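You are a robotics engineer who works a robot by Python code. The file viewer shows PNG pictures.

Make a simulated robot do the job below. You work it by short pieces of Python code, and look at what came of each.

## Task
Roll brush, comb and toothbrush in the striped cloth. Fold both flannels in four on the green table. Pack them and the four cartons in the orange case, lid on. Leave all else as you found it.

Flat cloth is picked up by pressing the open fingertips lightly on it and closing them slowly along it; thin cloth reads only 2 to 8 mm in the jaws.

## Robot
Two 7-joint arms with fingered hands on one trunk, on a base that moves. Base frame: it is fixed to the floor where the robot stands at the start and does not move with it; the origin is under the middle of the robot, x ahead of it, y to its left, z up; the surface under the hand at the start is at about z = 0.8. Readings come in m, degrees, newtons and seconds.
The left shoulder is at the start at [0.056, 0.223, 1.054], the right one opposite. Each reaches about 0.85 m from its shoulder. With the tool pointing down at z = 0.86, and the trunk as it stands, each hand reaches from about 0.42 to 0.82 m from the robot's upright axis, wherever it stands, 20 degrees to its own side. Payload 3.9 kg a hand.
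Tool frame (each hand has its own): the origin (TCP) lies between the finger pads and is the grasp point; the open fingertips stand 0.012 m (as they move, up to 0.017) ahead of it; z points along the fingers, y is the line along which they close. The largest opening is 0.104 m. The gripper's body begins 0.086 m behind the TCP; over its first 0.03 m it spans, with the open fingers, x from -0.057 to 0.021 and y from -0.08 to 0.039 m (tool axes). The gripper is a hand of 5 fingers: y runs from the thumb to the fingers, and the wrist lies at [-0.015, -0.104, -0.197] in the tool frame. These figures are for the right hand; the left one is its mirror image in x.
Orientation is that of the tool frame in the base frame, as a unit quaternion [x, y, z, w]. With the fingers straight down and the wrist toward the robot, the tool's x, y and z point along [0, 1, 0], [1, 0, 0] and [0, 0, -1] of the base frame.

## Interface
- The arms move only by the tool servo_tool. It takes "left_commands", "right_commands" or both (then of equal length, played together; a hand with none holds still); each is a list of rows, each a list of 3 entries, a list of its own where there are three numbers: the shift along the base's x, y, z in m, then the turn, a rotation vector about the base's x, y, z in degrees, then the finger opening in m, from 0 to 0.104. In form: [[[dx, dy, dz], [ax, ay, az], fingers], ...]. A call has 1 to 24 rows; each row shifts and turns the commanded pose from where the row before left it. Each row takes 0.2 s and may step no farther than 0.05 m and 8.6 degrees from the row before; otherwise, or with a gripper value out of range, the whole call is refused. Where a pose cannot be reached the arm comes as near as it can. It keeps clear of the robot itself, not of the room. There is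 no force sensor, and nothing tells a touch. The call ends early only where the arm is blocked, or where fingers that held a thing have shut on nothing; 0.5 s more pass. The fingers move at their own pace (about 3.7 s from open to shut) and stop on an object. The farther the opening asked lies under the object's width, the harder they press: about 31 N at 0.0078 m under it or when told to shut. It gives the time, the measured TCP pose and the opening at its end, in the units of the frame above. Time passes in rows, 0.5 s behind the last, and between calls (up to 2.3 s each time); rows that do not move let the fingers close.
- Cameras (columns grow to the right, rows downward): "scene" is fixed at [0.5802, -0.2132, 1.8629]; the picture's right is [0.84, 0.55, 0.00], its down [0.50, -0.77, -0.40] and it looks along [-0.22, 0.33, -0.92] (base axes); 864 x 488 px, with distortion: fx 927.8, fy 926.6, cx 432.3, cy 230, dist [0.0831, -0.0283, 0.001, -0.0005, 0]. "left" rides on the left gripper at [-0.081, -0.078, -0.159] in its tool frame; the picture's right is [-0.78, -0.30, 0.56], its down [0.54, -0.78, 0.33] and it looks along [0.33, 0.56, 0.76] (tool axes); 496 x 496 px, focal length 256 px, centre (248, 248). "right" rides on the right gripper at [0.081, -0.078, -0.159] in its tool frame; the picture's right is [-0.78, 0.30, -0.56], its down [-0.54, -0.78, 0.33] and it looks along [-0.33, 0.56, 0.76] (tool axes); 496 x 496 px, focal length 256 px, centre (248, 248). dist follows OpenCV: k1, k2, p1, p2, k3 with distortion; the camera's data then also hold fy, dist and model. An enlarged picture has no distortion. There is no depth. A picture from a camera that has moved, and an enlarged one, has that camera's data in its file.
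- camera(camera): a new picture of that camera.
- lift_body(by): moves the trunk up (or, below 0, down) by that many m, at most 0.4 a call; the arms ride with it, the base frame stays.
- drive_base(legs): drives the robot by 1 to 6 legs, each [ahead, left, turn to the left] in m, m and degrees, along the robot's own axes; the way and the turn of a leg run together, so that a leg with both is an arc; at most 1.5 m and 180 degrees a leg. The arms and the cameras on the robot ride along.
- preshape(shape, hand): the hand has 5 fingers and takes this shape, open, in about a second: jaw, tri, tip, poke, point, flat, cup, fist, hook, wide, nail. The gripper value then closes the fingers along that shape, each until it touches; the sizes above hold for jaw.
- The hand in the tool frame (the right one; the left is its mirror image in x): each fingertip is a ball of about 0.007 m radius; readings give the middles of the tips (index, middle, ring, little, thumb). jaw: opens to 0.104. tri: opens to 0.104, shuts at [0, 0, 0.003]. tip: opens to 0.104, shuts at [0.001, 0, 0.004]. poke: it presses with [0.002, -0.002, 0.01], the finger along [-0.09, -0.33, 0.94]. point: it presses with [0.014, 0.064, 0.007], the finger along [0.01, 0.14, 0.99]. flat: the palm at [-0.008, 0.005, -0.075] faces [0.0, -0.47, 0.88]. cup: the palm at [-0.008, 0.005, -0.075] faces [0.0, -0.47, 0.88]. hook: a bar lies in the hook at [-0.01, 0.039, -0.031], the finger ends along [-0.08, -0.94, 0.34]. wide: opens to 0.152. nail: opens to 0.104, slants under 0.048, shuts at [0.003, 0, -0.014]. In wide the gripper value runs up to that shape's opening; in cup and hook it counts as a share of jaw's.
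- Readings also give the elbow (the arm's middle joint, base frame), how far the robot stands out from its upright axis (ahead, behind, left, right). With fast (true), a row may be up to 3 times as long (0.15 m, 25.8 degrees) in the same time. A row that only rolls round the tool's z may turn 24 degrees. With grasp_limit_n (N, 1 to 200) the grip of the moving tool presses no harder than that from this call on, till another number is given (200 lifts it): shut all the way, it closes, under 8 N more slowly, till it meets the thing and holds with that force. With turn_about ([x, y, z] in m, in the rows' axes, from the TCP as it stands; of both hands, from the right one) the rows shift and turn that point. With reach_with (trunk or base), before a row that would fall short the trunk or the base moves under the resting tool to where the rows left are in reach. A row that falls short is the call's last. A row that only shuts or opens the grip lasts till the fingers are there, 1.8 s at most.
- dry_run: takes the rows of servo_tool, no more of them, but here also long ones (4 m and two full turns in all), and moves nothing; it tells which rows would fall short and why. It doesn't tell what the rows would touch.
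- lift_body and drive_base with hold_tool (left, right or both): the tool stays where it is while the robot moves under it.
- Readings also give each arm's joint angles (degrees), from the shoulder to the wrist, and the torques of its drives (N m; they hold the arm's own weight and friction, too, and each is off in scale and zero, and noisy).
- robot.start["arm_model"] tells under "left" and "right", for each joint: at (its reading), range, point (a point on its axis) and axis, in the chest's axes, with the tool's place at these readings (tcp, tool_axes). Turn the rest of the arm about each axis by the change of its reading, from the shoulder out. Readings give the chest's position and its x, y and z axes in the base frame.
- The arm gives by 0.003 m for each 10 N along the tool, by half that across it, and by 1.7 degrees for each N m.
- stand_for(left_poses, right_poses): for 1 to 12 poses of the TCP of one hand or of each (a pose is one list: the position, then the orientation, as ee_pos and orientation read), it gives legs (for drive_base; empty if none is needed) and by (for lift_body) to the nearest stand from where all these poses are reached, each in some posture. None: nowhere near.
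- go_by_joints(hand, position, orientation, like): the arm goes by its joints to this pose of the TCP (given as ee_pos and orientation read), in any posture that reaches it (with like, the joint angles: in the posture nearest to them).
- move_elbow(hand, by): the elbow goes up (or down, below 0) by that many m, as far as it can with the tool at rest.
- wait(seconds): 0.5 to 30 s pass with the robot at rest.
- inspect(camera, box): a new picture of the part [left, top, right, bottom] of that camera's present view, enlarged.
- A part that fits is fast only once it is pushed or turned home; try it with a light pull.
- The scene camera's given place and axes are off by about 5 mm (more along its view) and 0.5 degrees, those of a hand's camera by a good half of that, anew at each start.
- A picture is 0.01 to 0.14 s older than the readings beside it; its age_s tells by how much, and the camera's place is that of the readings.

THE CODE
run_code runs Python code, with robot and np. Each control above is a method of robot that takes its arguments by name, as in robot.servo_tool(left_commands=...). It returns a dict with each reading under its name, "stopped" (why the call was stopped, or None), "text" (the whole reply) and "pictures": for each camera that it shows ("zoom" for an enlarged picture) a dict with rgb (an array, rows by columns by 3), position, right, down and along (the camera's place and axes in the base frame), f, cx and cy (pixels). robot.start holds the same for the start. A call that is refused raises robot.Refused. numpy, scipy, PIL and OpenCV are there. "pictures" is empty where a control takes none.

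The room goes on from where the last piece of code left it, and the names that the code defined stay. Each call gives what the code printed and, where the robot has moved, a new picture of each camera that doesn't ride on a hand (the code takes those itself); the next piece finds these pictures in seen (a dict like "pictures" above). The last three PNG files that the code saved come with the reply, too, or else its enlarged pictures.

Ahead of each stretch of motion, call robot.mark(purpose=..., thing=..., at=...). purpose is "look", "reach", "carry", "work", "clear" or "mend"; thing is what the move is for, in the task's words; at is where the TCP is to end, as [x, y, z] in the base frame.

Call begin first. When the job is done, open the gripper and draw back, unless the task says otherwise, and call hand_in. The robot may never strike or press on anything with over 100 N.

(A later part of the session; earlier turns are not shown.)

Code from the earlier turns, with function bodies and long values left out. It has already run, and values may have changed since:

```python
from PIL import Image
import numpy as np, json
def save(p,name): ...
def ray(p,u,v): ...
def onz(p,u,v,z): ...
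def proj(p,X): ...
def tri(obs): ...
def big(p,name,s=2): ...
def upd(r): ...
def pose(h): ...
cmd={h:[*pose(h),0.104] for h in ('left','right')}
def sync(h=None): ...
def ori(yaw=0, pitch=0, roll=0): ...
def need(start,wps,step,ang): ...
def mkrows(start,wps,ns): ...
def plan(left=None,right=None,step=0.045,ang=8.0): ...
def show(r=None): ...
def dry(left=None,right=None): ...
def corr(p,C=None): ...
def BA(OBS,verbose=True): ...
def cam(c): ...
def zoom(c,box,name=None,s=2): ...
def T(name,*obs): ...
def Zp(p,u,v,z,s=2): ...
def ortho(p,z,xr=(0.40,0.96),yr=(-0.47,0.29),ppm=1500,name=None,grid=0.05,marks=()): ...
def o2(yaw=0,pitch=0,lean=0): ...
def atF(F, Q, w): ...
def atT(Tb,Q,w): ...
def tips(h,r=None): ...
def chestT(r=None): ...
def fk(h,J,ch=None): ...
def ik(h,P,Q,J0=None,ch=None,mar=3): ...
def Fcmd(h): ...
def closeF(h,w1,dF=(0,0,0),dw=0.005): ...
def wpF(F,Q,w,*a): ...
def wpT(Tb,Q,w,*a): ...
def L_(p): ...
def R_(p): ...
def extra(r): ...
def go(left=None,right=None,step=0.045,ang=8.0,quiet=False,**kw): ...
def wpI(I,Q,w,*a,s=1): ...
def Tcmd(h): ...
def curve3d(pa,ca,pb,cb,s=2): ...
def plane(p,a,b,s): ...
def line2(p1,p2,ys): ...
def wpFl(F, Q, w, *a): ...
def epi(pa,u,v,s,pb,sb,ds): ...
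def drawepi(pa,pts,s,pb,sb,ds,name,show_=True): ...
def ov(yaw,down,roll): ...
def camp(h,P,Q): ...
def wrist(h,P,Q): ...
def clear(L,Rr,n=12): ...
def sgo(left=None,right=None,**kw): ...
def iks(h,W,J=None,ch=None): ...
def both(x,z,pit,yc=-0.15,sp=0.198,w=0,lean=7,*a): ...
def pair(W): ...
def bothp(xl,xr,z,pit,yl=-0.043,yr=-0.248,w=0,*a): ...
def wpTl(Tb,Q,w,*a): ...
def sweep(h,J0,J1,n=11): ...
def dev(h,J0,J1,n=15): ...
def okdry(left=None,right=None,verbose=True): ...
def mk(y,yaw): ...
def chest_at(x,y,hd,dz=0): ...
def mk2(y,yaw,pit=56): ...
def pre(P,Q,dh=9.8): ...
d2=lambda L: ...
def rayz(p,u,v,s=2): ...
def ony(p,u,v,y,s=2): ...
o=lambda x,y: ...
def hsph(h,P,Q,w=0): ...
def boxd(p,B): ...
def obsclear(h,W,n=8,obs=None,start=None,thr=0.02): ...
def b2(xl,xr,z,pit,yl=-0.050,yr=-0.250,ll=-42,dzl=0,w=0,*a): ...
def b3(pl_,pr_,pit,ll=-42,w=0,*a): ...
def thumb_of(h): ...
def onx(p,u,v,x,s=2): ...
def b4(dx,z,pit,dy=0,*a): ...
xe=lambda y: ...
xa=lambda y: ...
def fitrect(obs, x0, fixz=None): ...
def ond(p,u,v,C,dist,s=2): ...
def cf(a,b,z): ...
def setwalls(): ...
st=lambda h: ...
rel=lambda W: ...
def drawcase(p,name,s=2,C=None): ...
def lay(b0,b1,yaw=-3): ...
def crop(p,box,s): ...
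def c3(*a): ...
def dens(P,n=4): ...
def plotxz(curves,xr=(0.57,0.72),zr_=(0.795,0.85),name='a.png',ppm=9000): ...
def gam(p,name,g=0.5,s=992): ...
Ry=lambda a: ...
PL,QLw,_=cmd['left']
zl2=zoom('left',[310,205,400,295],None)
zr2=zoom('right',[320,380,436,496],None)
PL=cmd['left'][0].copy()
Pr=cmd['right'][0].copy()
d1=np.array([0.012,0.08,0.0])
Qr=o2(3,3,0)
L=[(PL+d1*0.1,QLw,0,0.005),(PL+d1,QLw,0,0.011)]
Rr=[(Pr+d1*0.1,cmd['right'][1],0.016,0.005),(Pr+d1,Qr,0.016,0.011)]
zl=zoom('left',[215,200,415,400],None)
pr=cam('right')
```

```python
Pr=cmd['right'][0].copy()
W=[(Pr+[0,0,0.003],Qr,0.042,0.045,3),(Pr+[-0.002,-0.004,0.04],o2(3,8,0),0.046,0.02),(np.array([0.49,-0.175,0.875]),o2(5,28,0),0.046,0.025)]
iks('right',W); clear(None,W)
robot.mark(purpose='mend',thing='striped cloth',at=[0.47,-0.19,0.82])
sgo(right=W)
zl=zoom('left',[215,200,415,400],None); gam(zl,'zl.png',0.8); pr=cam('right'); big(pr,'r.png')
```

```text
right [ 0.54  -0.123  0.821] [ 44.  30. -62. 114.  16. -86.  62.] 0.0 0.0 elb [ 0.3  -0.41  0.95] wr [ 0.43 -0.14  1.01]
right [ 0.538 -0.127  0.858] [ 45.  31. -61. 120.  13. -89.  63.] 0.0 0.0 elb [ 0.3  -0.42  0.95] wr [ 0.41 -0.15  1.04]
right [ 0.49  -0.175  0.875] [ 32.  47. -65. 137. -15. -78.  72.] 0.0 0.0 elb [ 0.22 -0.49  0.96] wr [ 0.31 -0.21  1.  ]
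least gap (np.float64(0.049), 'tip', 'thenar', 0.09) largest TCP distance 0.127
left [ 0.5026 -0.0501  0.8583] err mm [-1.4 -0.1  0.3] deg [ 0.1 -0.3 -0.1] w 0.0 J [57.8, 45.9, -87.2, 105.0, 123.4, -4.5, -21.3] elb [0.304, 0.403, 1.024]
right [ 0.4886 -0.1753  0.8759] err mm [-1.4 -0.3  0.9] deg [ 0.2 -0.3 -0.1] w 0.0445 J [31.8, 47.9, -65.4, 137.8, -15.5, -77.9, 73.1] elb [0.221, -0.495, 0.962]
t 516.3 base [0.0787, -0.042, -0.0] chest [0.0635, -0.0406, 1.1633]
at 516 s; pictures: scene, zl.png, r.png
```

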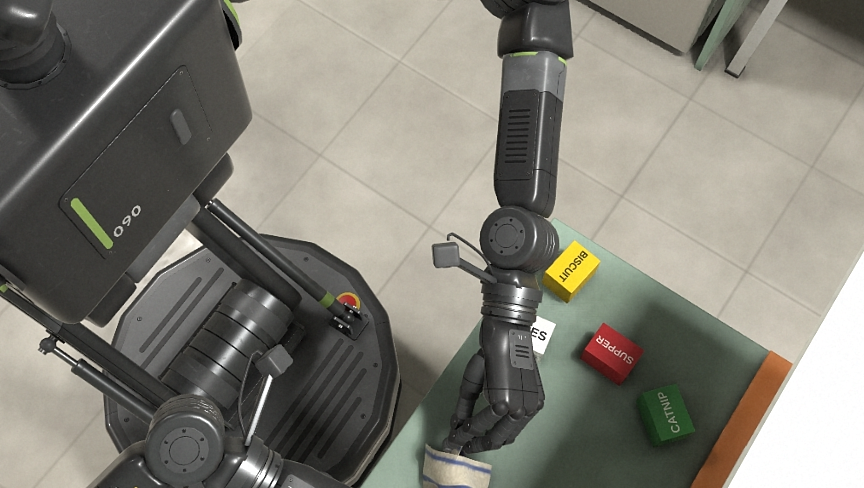

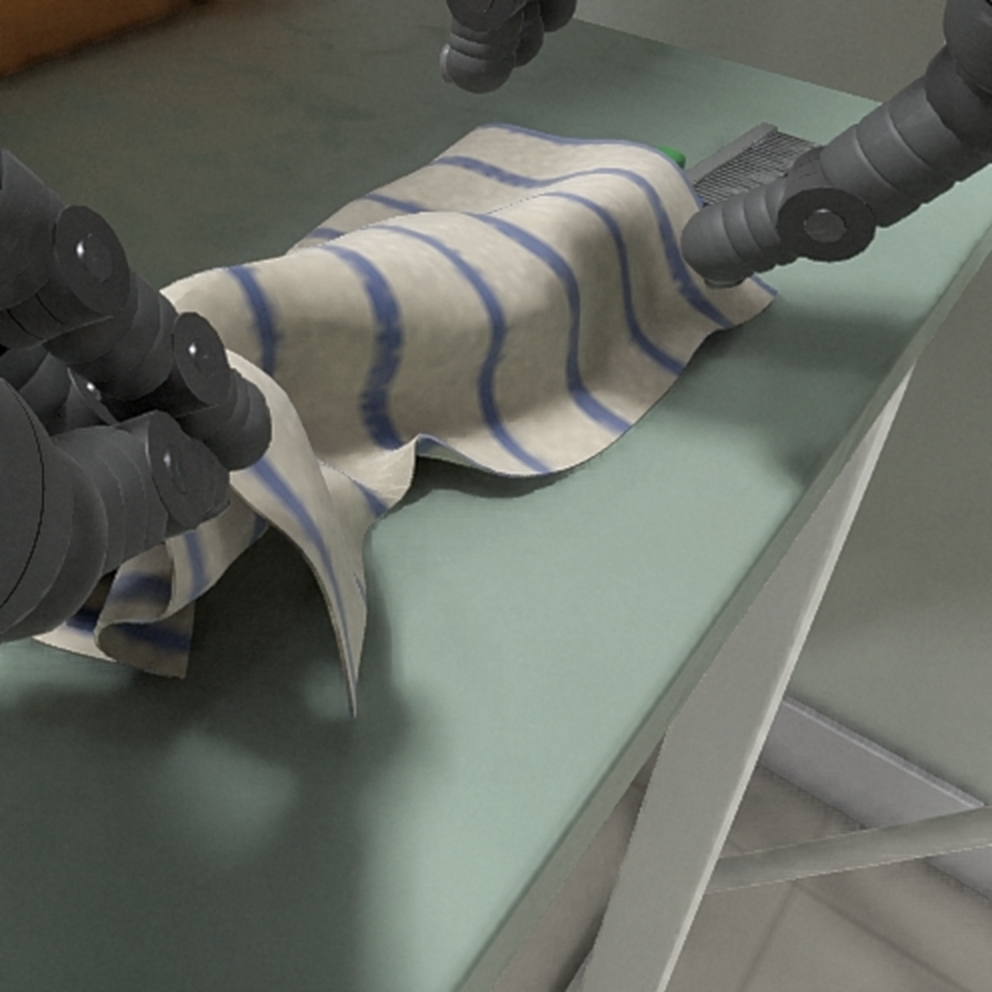

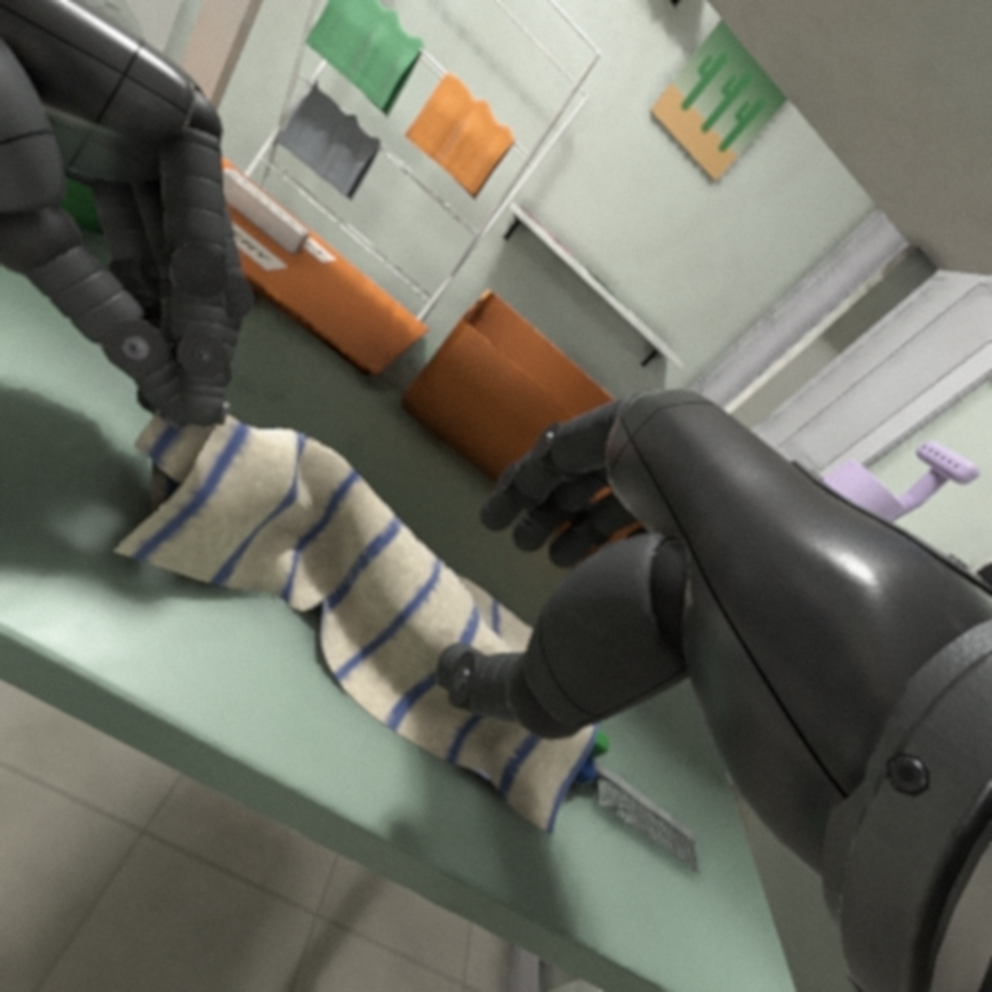

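```python
zr=zoom('right',[45,190,215,360],None); gam(zr,'zr.png',0.8)
zr2=zoom('right',[210,310,360,460],None); gam(zr2,'zr2.png',0.8)
zl2=zoom('left',[260,250,360,350],None); gam(zl2,'zl2.png',0.7)
```

```text
at 516 s; pictures: zr.png, zr2.png, zl2.png
```

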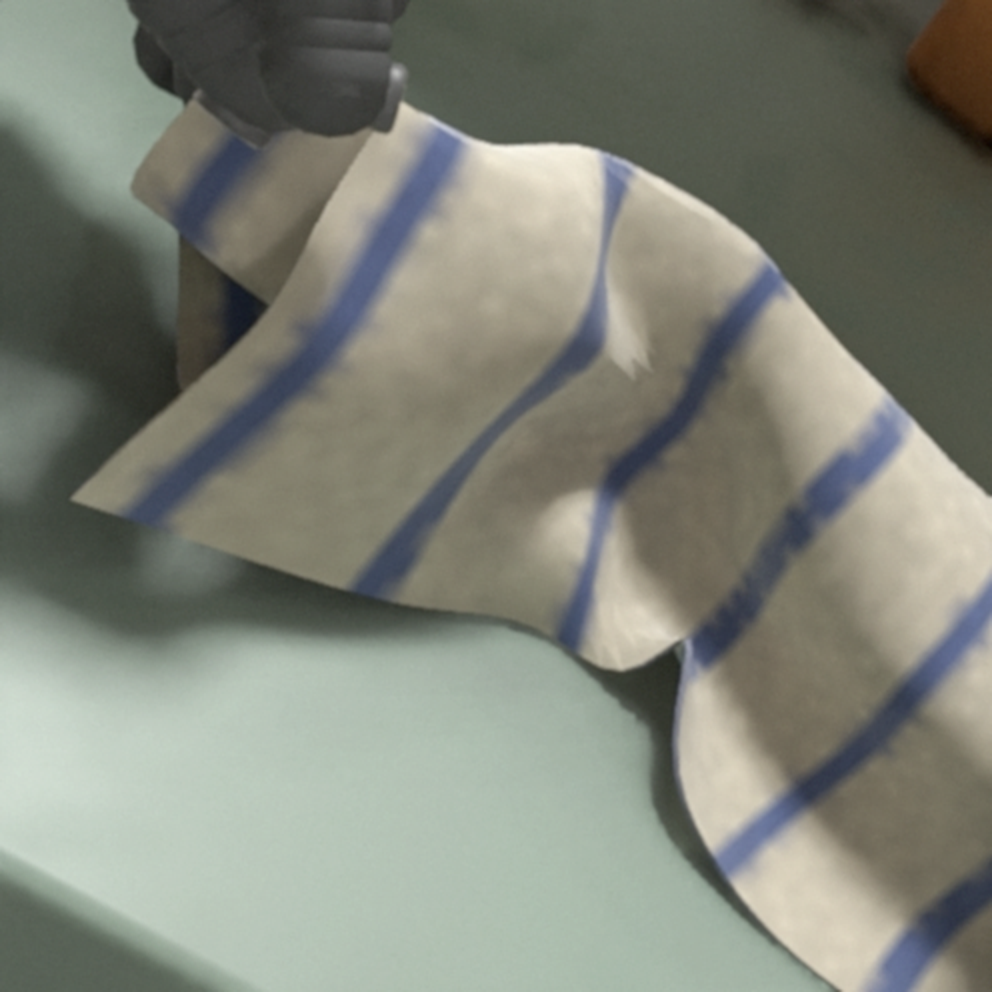

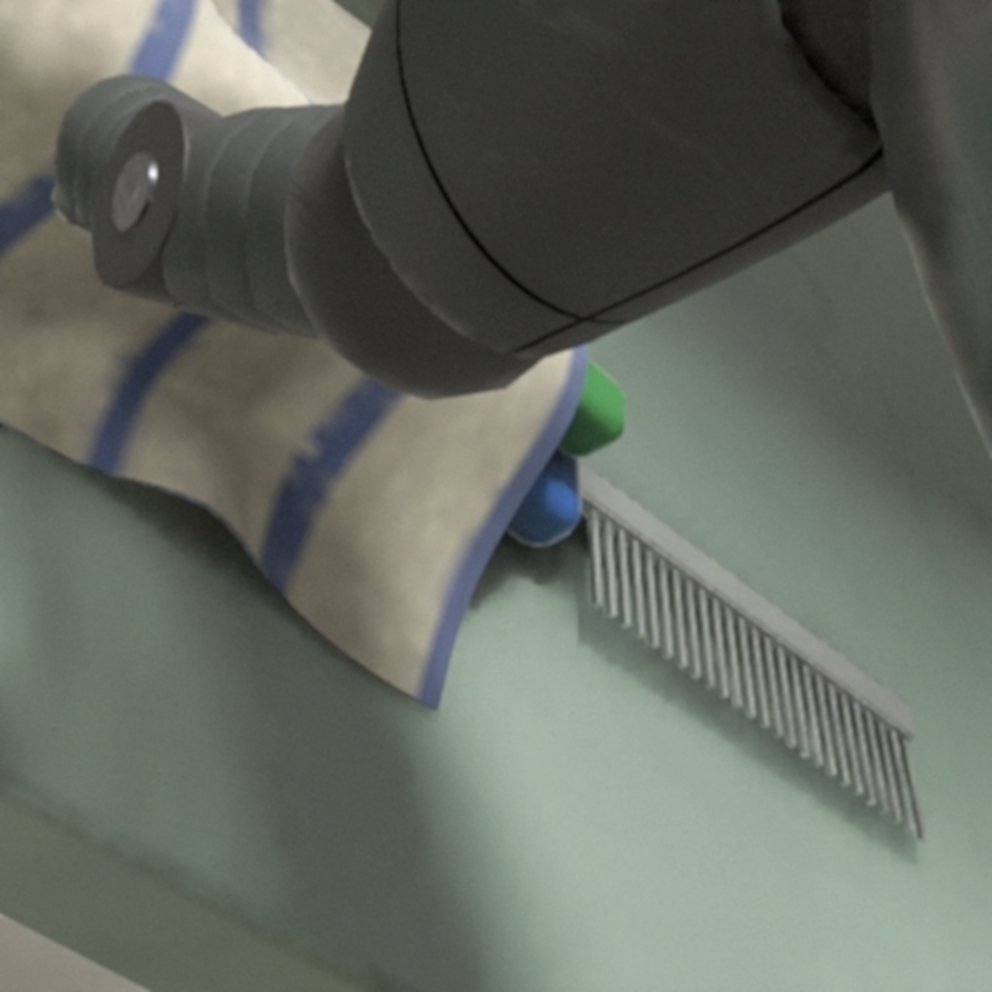

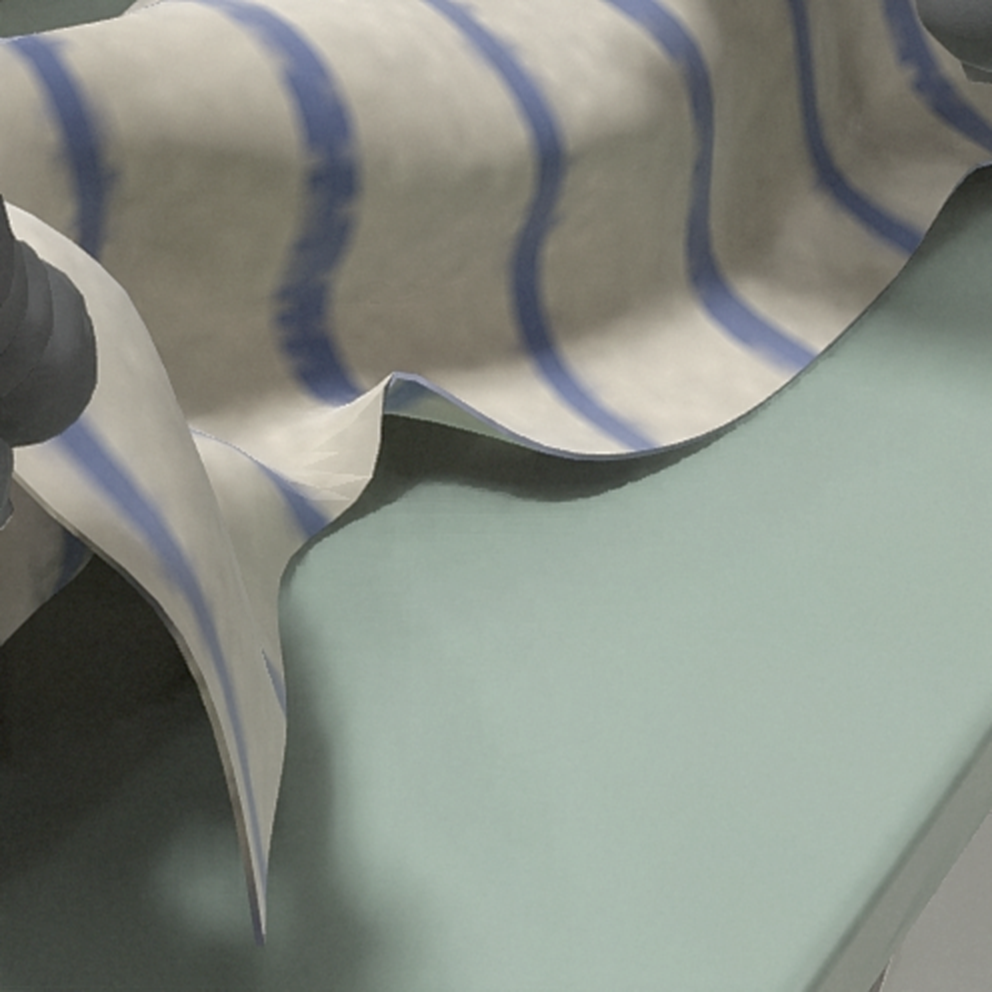

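```python
zl3=zoom('left',[300,210,390,300],None); gam(zl3,'zl3.png',0.8)
T('spine end',(zl,766,124,2),(zr2,912,722,2))
T('toothbrush end',(zl,684,158,2),(zr2,622,415,2))
T('outer corner',(zl,777,294,2),(zr2,436,708,2))
for nm,u,v,z in [('tooth end',921,836,0.804),('tooth root',596,604,0.804),('spine root',582,480,0.805),('spine end',912,728,0.805),('handle end',560,505,0.807)]: print(nm,Zp(zr2,u,v,z))
cs={}
cs['s3']=c3(zl,[(235,268),(255,290),(268,330),(268,365)],zr,[(775,272),(720,345),(680,415),(612,490),(595,560),(570,645)])
cs['s4']=c3(zl,[(335,252),(365,270),(383,310),(383,360),(372,405),(385,442)],zr,[(900,410),(860,470),(800,520),(755,590),(700,660)])
cs['s5']=c3(zl,[(385,227),(440,245),(480,285),(497,325),(487,380),(492,425),(520,460),(548,472)],pr,[(440,563),(430,590),(405,615),(380,645),(338,678)])
for k,v in cs.items(): print(k,np.round(v,3).tolist())
ortho(zl,0.815,xr=(0.43,0.61),yr=(-0.40,-0.02),ppm=2600,name='o.png',grid=0.02);
```

```text
spine end [ 0.5051 -0.384   0.8021] [[0.2, 0.9], [1.4, -1.4]]
toothbrush end [ 0.506  -0.2921  0.8235] [[-0.3, -1.2], [-1.6, 1.6]]
outer corner [ 0.4677 -0.2763  0.7985] [[0.2, 0.6], [0.9, -1.1]]
tooth end [ 0.4835 -0.3745  0.804 ]
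tooth root [ 0.4908 -0.3042  0.804 ]
spine root [ 0.5096 -0.3029  0.805 ]
spine end [ 0.5004 -0.378   0.805 ]
handle end [ 0.501  -0.2951  0.807 ]
s3 [[0.54, -0.114, 0.851], [0.535, -0.114, 0.848], [0.531, -0.114, 0.84], [0.531, -0.115, 0.831]]
s4 [[0.533, -0.141, 0.846], [0.525, -0.141, 0.845], [0.519, -0.139, 0.838], [0.517, -0.139, 0.826], [0.518, -0.14, 0.812], [0.514, -0.14, 0.804]]
s5 [[0.537, -0.171, 0.838], [0.522, -0.169, 0.84], [0.51, -0.167, 0.835], [0.503, -0.165, 0.828], [0.503, -0.166, 0.812], [0.499, -0.165, 0.802], [0.49, -0.16, 0.8], [0.482, -0.157, 0.803]]
at 516 s; pictures: zl3.png, o.png
```

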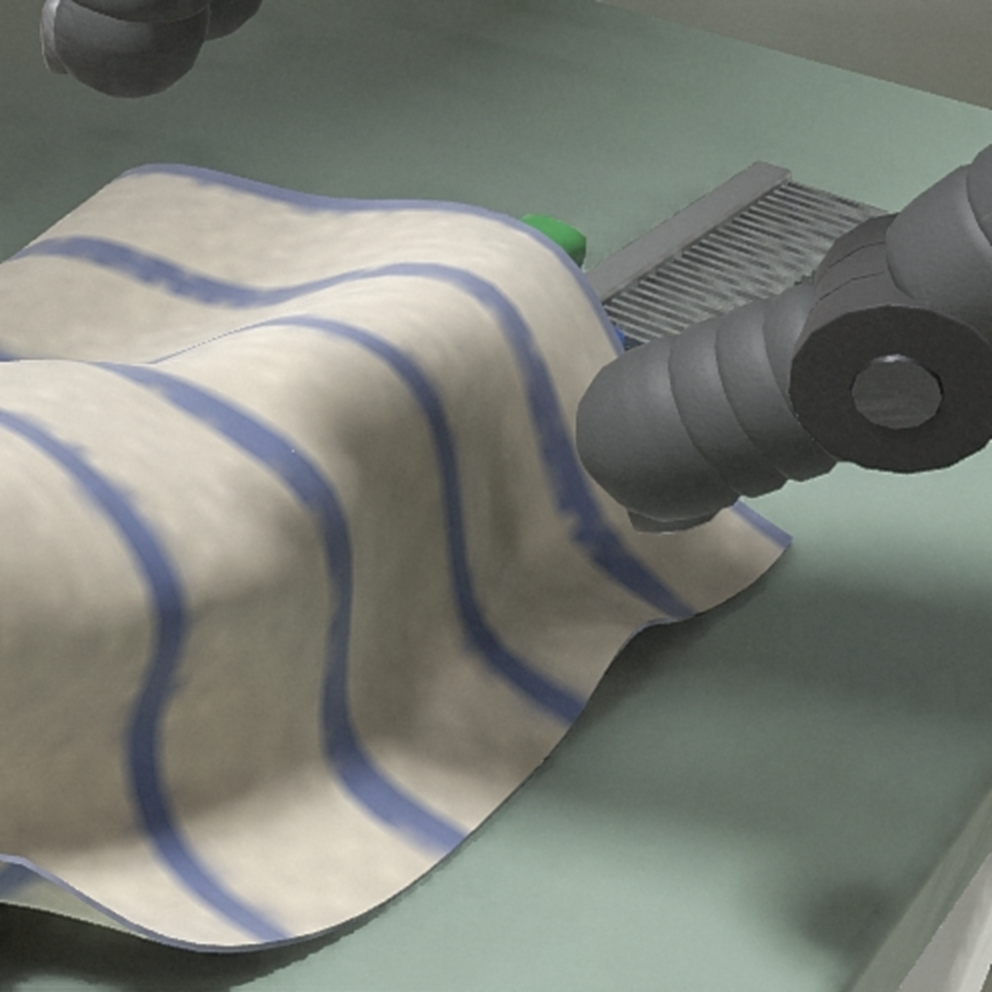

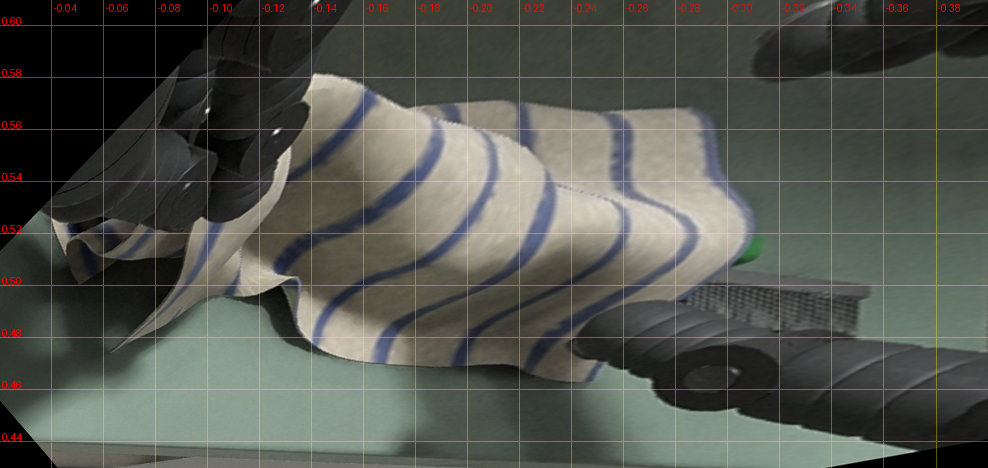

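```python
Qa_=o2(25,25,0); Qb_=o2(50,30,0); wq=0.08
W=[wpT((0.480,-0.30,0.865),o2(15,26,0),wq),wpT((0.491,-0.392,0.84),Qa_,wq,0.03),wpT((0.491,-0.392,0.8075),Qa_,wq,0.016)]
W2=[wpT((0.498,-0.345,0.8075),o2(35,27,0),wq,0.009),wpT((0.506,-0.305,0.8075),o2(44,29,0),wq,0.009)]
W3=[wpT((0.511,-0.275,0.8085),Qb_,wq,0.008)]
iks('right',W+W2+W3); obsclear('right',W+W2+W3,thr=0.05); print(okdry(right=W+W2+W3))
```

```text
right [ 0.52  -0.289  0.888] [ 37.  76. -61. 131.   3. -40.  74.] 0.0 0.0 elb [ 0.16 -0.58  1.09] wr [ 0.35 -0.35  1.02]
right [ 0.528 -0.375  0.863] [ 40.  85. -67. 115.  10.  -7.  66.] 0.0 0.0 elb [ 0.13 -0.59  1.13] wr [ 0.37 -0.46  1.  ]
right [ 0.528 -0.375  0.83 ] [ 24.  81. -53. 111.  -1.  -6.  72.] 0.0 0.0 elb [ 0.13 -0.59  1.1 ] wr [ 0.37 -0.46  0.96]
right [ 0.531 -0.322  0.832] [ 43.  78. -73. 110.  -1.  -1.  70.] 0.0 0.0 elb [ 0.16 -0.58  1.1 ] wr [ 0.39 -0.44  0.96]
right [ 0.535 -0.277  0.833] [ 54.  73. -83. 108.  -5.   5.  71.] 0.0 0.0 elb [ 0.19 -0.57  1.09] wr [ 0.41 -0.42  0.95]
right [ 0.536 -0.245  0.835] [ 59.  69. -89. 107.  -8.   8.  73.] 0.0 0.0 elb [ 0.21 -0.57  1.09] wr [ 0.43 -0.4   0.95]
right {'table': (0.0005, 't_t', np.float64(3.86)), 'board': (0.0448, 'cuff', np.float64(3.0))}
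True
at 516 s; pictures: scene
```

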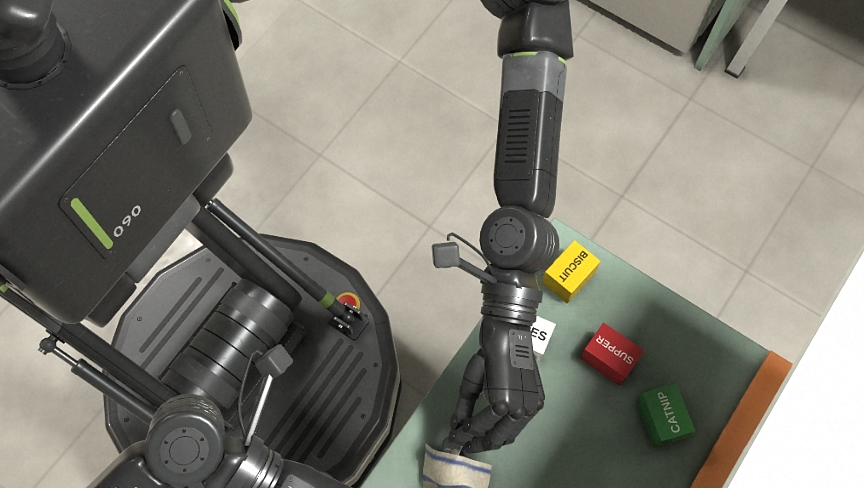

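```python
robot.mark(purpose='mend',thing='comb',at=[float(x) for x in W2[-1][0]])
r=go(right=W[:2],quiet=True); print(r['right_elbow'])
assert r['right_elbow'][2]>0.98
r=go(right=W[2:]+W2[:1]); print(tips('right')[4])
zl=zoom('left',[215,200,415,400],None); gam(zl,'zl.png',0.8); zr=zoom('right',[60,150,340,430],None); gam(zr,'zr.png',0.8)
```

```text
[0.13, -0.589, 1.131]
left [ 0.5021 -0.0508  0.8585] err mm [-1.9 -0.8  0.5] deg [ 0.1 -0.3 -0.1] w 0.0 J [57.8, 45.9, -87.2, 104.9, 123.4, -4.5, -21.3] elb [0.304, 0.403, 1.024]
right [ 0.528  -0.3226  0.8341] err mm [-3.2 -0.8  2.6] deg [-0. -0. -0.] w 0.0811 J [41.6, 78.6, -71.5, 111.3, 1.6, -0.9, 67.0] elb [0.158, -0.581, 1.101]
t 520.9 base [0.0787, -0.042, -0.0] chest [0.0629, -0.0414, 1.1633]
[ 0.4942 -0.3472  0.8101]
at 521 s; pictures: scene, zl.png, zr.png
```

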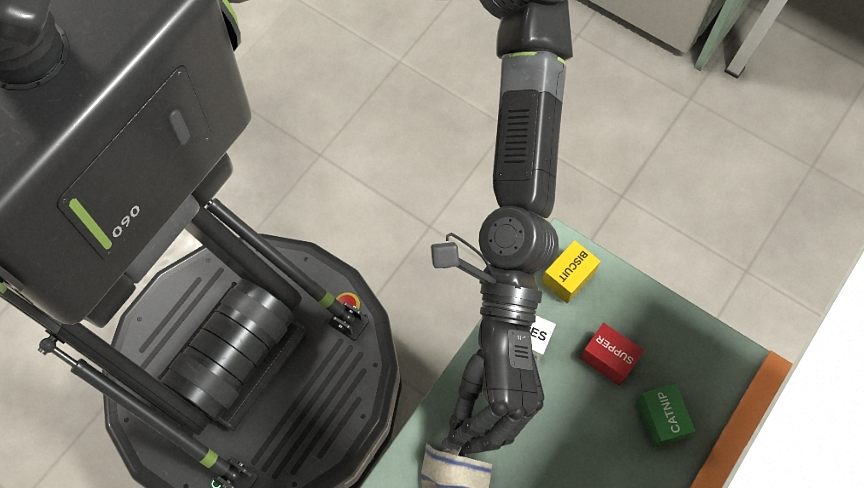

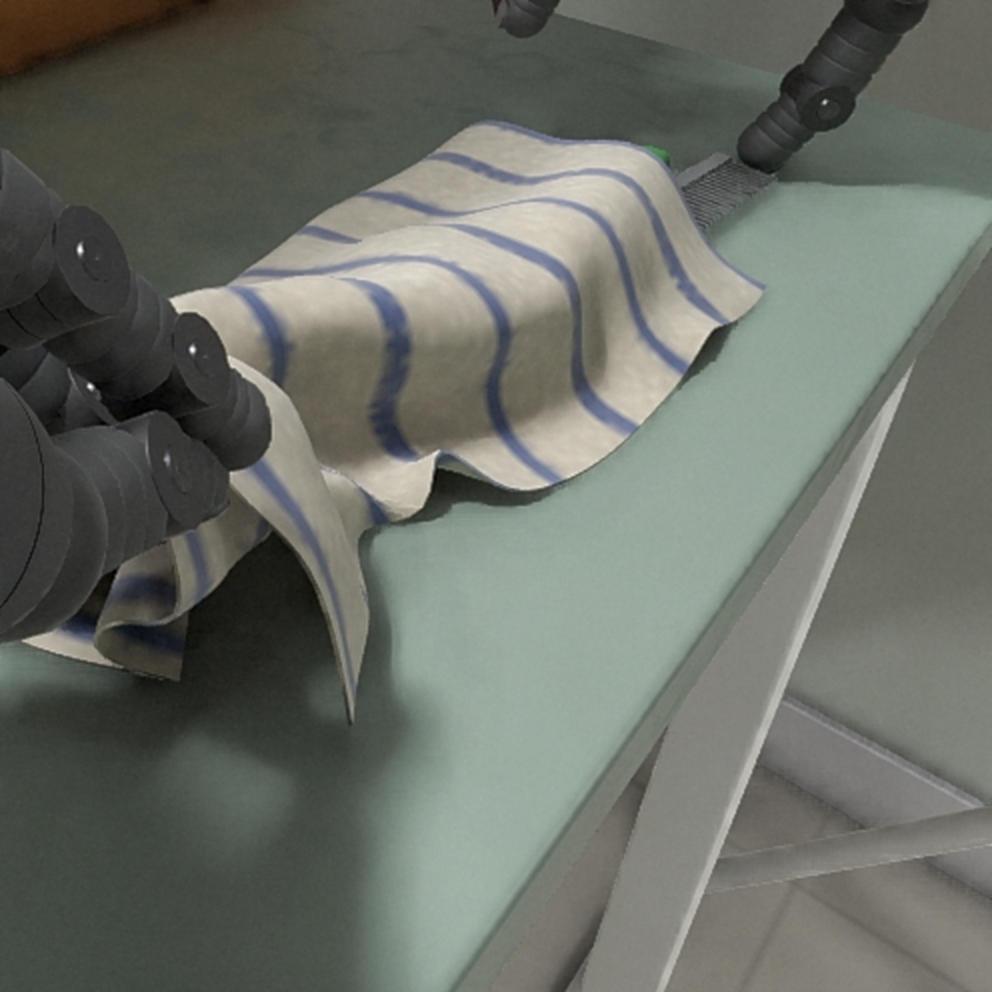

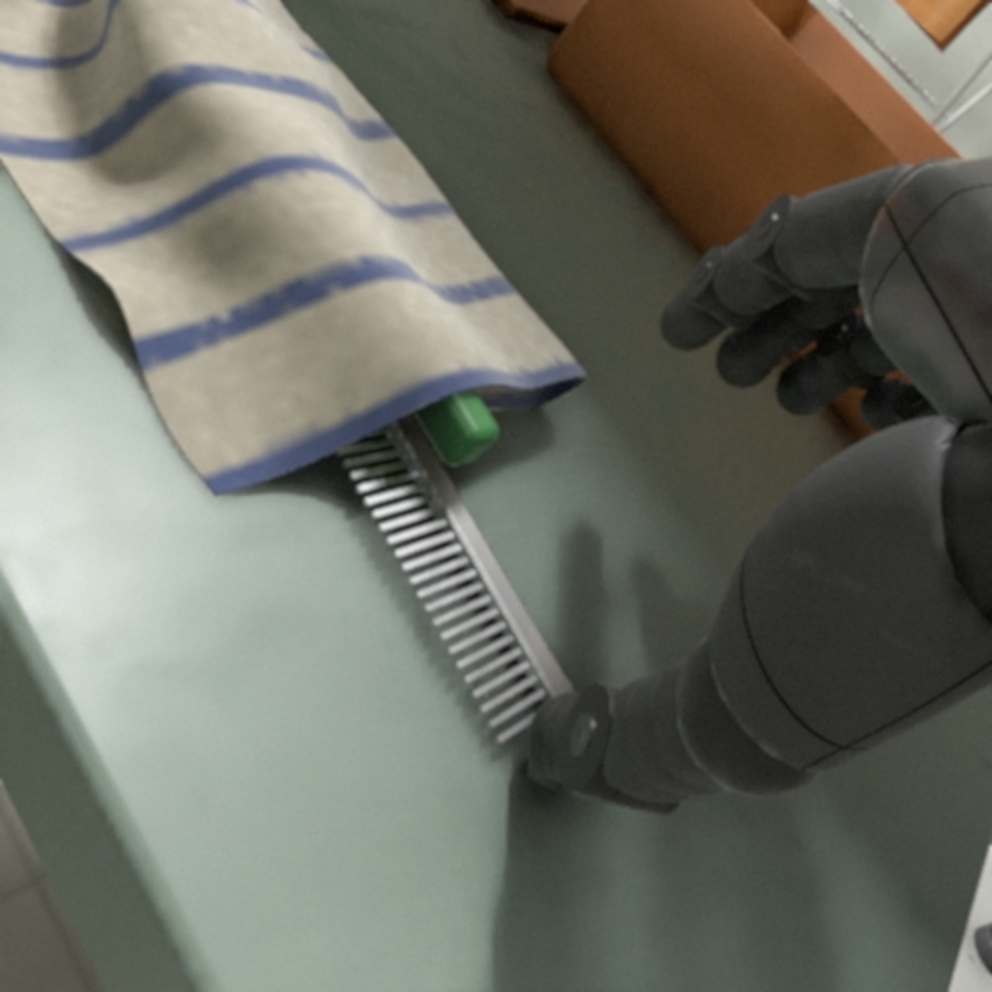

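```python
W2b=[wpT((0.507,-0.305,0.8085),o2(44,29,0),wq,0.009)]
r=go(right=W2b); print(tips('right')[4])
zl=zoom('left',[215,200,415,400],None); gam(zl,'zl.png',0.8); zr=zoom('right',[40,130,340,430],None); gam(zr,'zr.png',0.8)
```

```text
left [ 0.5024 -0.0507  0.8585] err mm [-1.6 -0.7  0.5] deg [ 0.1 -0.3 -0.1] w 0.0 J [57.8, 45.9, -87.2, 105.0, 123.4, -4.5, -21.3] elb [0.304, 0.403, 1.024]
right [ 0.5334 -0.2772  0.8354] err mm [-2.1  0.3  1.5] deg [ 0.   0.1 -0.2] w 0.0798 J [55.3, 73.9, -85.3, 109.0, -0.6, 4.3, 67.4] elb [0.189, -0.573, 1.096]
t 522.9 base [0.0787, -0.042, 0.1] chest [0.0632, -0.0414, 1.1633]
[ 0.5027 -0.304   0.8096]
at 523 s; pictures: scene, zl.png, zr.png
```

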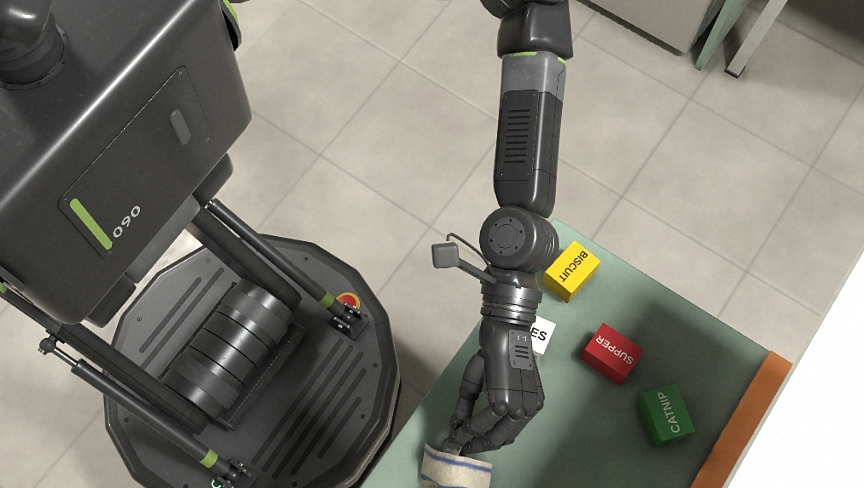

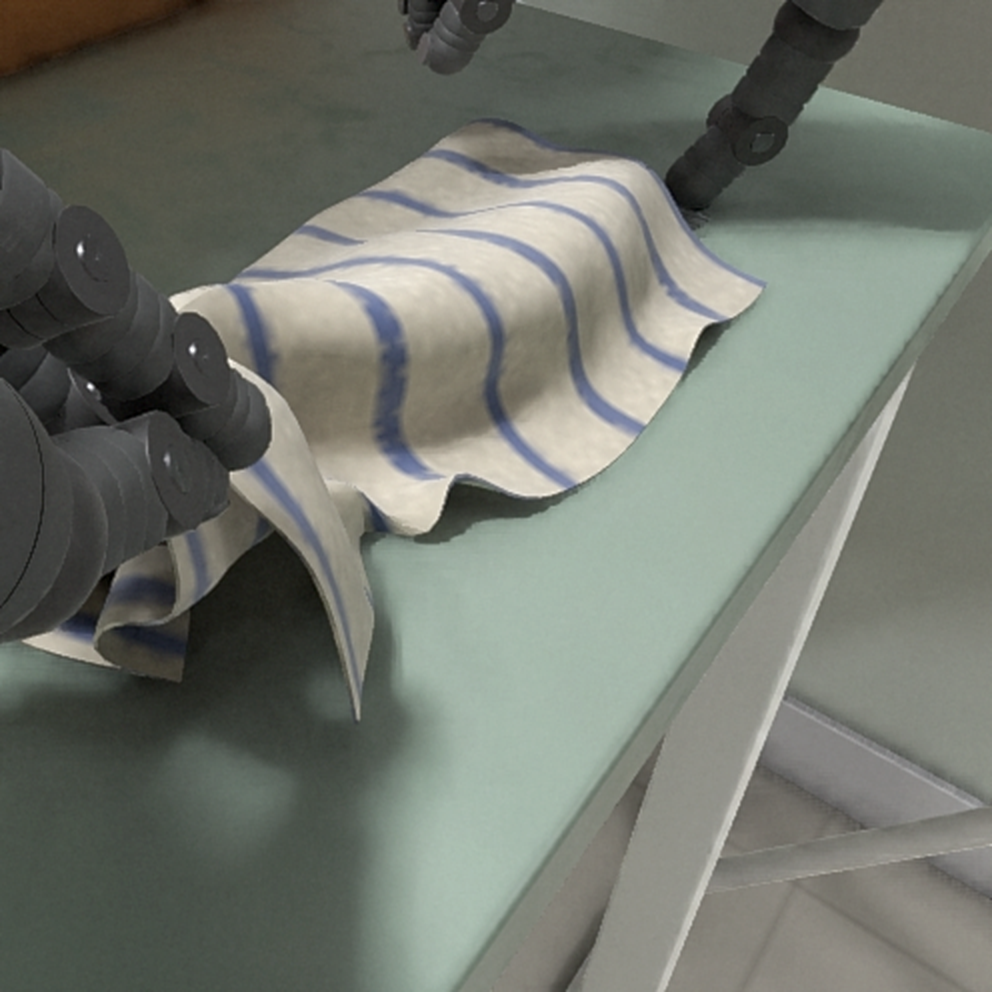

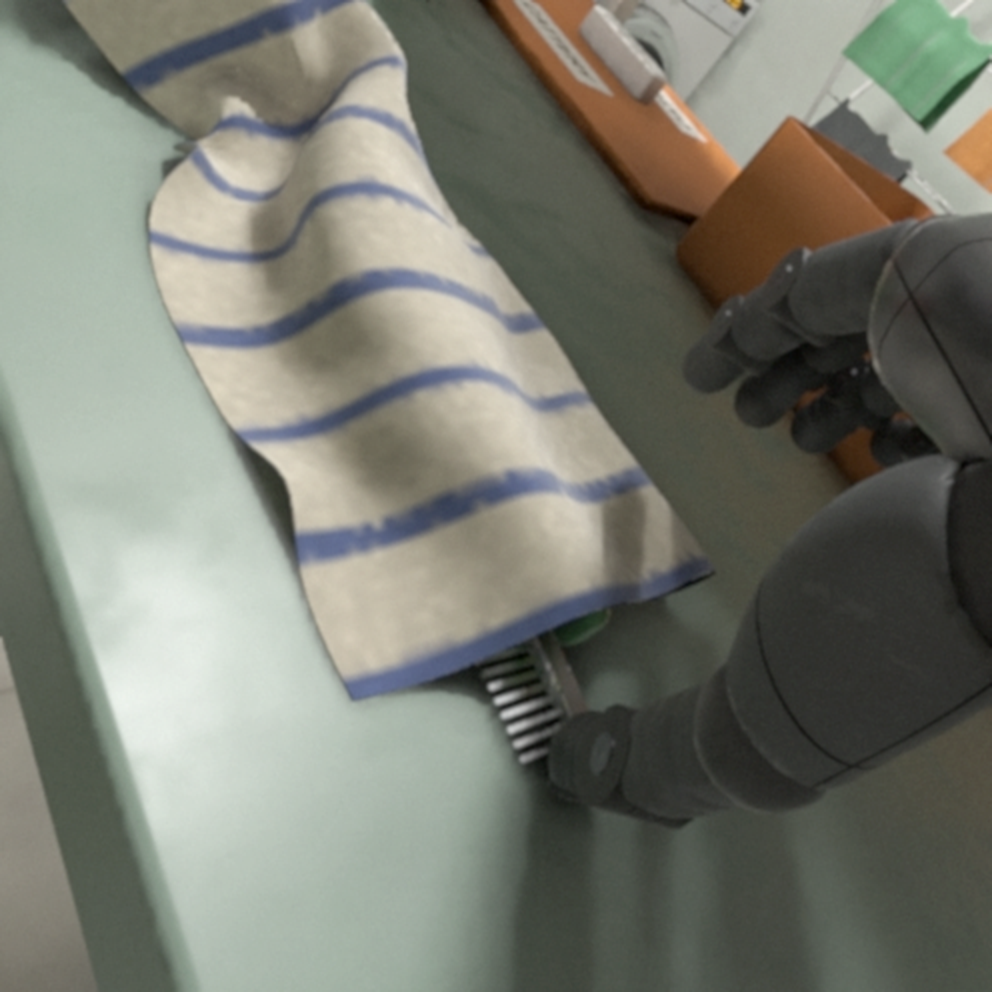

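```python
Qc_=o2(64,40,0)
W3=[wpT((0.509,-0.283,0.809),o2(56,36,0),wq,0.008),wpT((0.510,-0.258,0.8095),Qc_,wq,0.008)]
iks('right',W3); obsclear('right',W3,thr=0.05)
r=sgo(right=W3); print(tips('right')[4])
zl=zoom('left',[215,200,415,400],None); gam(zl,'zl.png',0.8); zr=zoom('right',[60,150,320,410],None); gam(zr,'zr.png',0.7)
```

```text
right [ 0.529 -0.253  0.839] [ 52.  70. -82. 102.   1.  21.  61.] 0.0 0.0 elb [ 0.2  -0.57  1.08] wr [ 0.43 -0.43  0.94]
right [ 0.525 -0.227  0.842] [ 53.  66. -82.  97.  -1.  30.  60.] 0.0 0.0 elb [ 0.22 -0.56  1.07] wr [ 0.45 -0.42  0.93]
right {'table': (0.0015, 't_t', np.float64(0.14)), 'board': (0.0364, 'wrist', np.float64(2.0))}
left [ 0.5028 -0.0507  0.8583] err mm [-1.2 -0.7  0.3] deg [ 0.1 -0.3 -0.1] w 0.0 J [57.8, 45.9, -87.2, 105.0, 123.3, -4.5, -21.3] elb [0.304, 0.403, 1.024]
right [ 0.5231 -0.2265  0.8434] err mm [-1.8  0.9  1.4] deg [ 0.  -0.1  0.2] w 0.0825 J [47.3, 66.2, -75.4, 98.1, -6.3, 30.5, 63.9] elb [0.209, -0.556, 1.059]
t 525.1 base [0.0787, -0.042, 0.1] chest [0.0637, -0.0413, 1.1633]
[ 0.5078 -0.2579  0.8106]
at 526 s; pictures: scene, zl.png, zr.png
```

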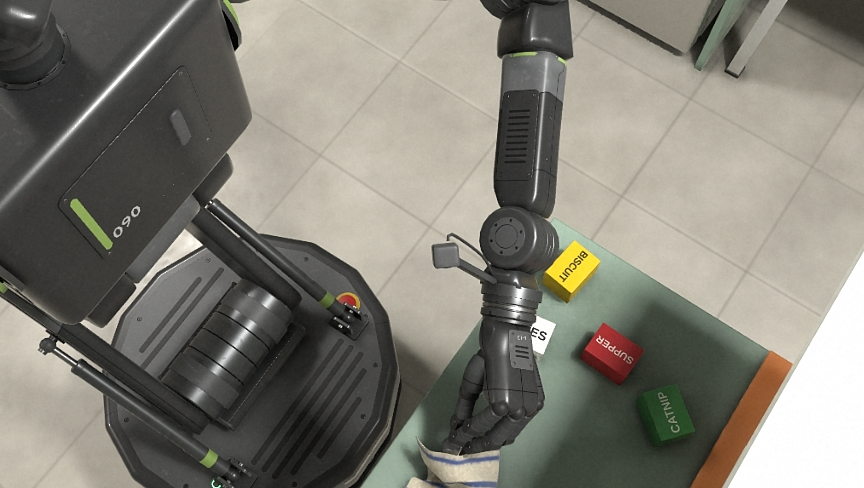

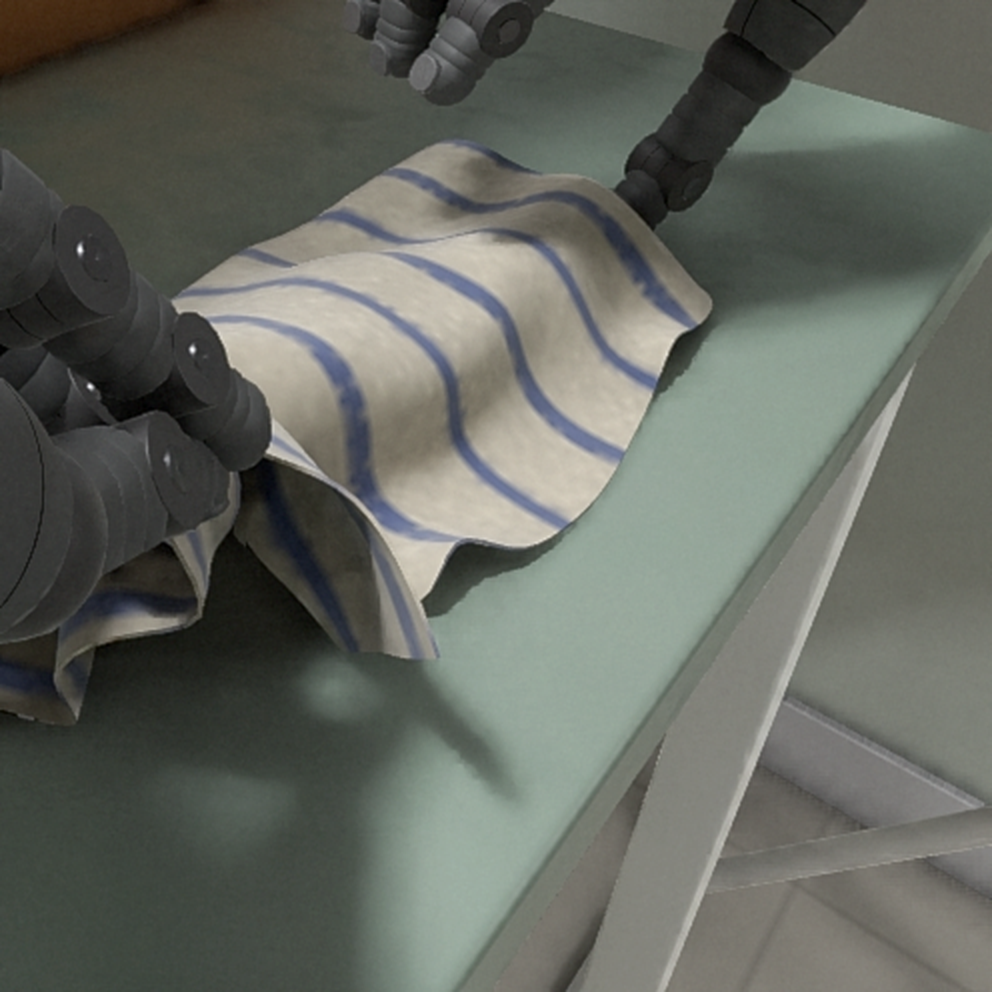

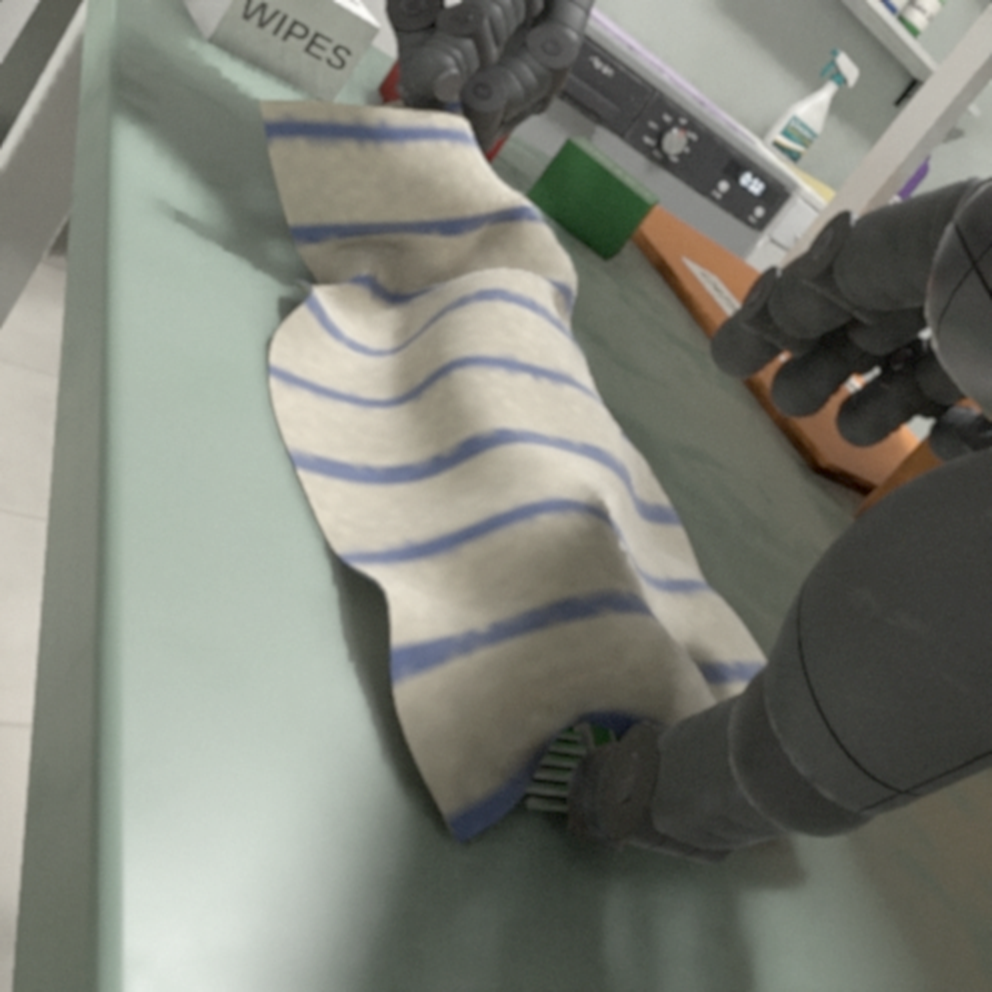

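```python
zs=zoom('scene',[370,398,530,488],None); Image.fromarray(zs['rgb']).save('zs.png')
zl2=zoom('left',[185,265,305,385],None); gam(zl2,'zl2.png',0.55)
zr2=zoom('right',[170,310,260,400],None); gam(zr2,'zr2.png',0.6)
```

```text
at 526 s; pictures: zs.png, zl2.png, zr2.png
```

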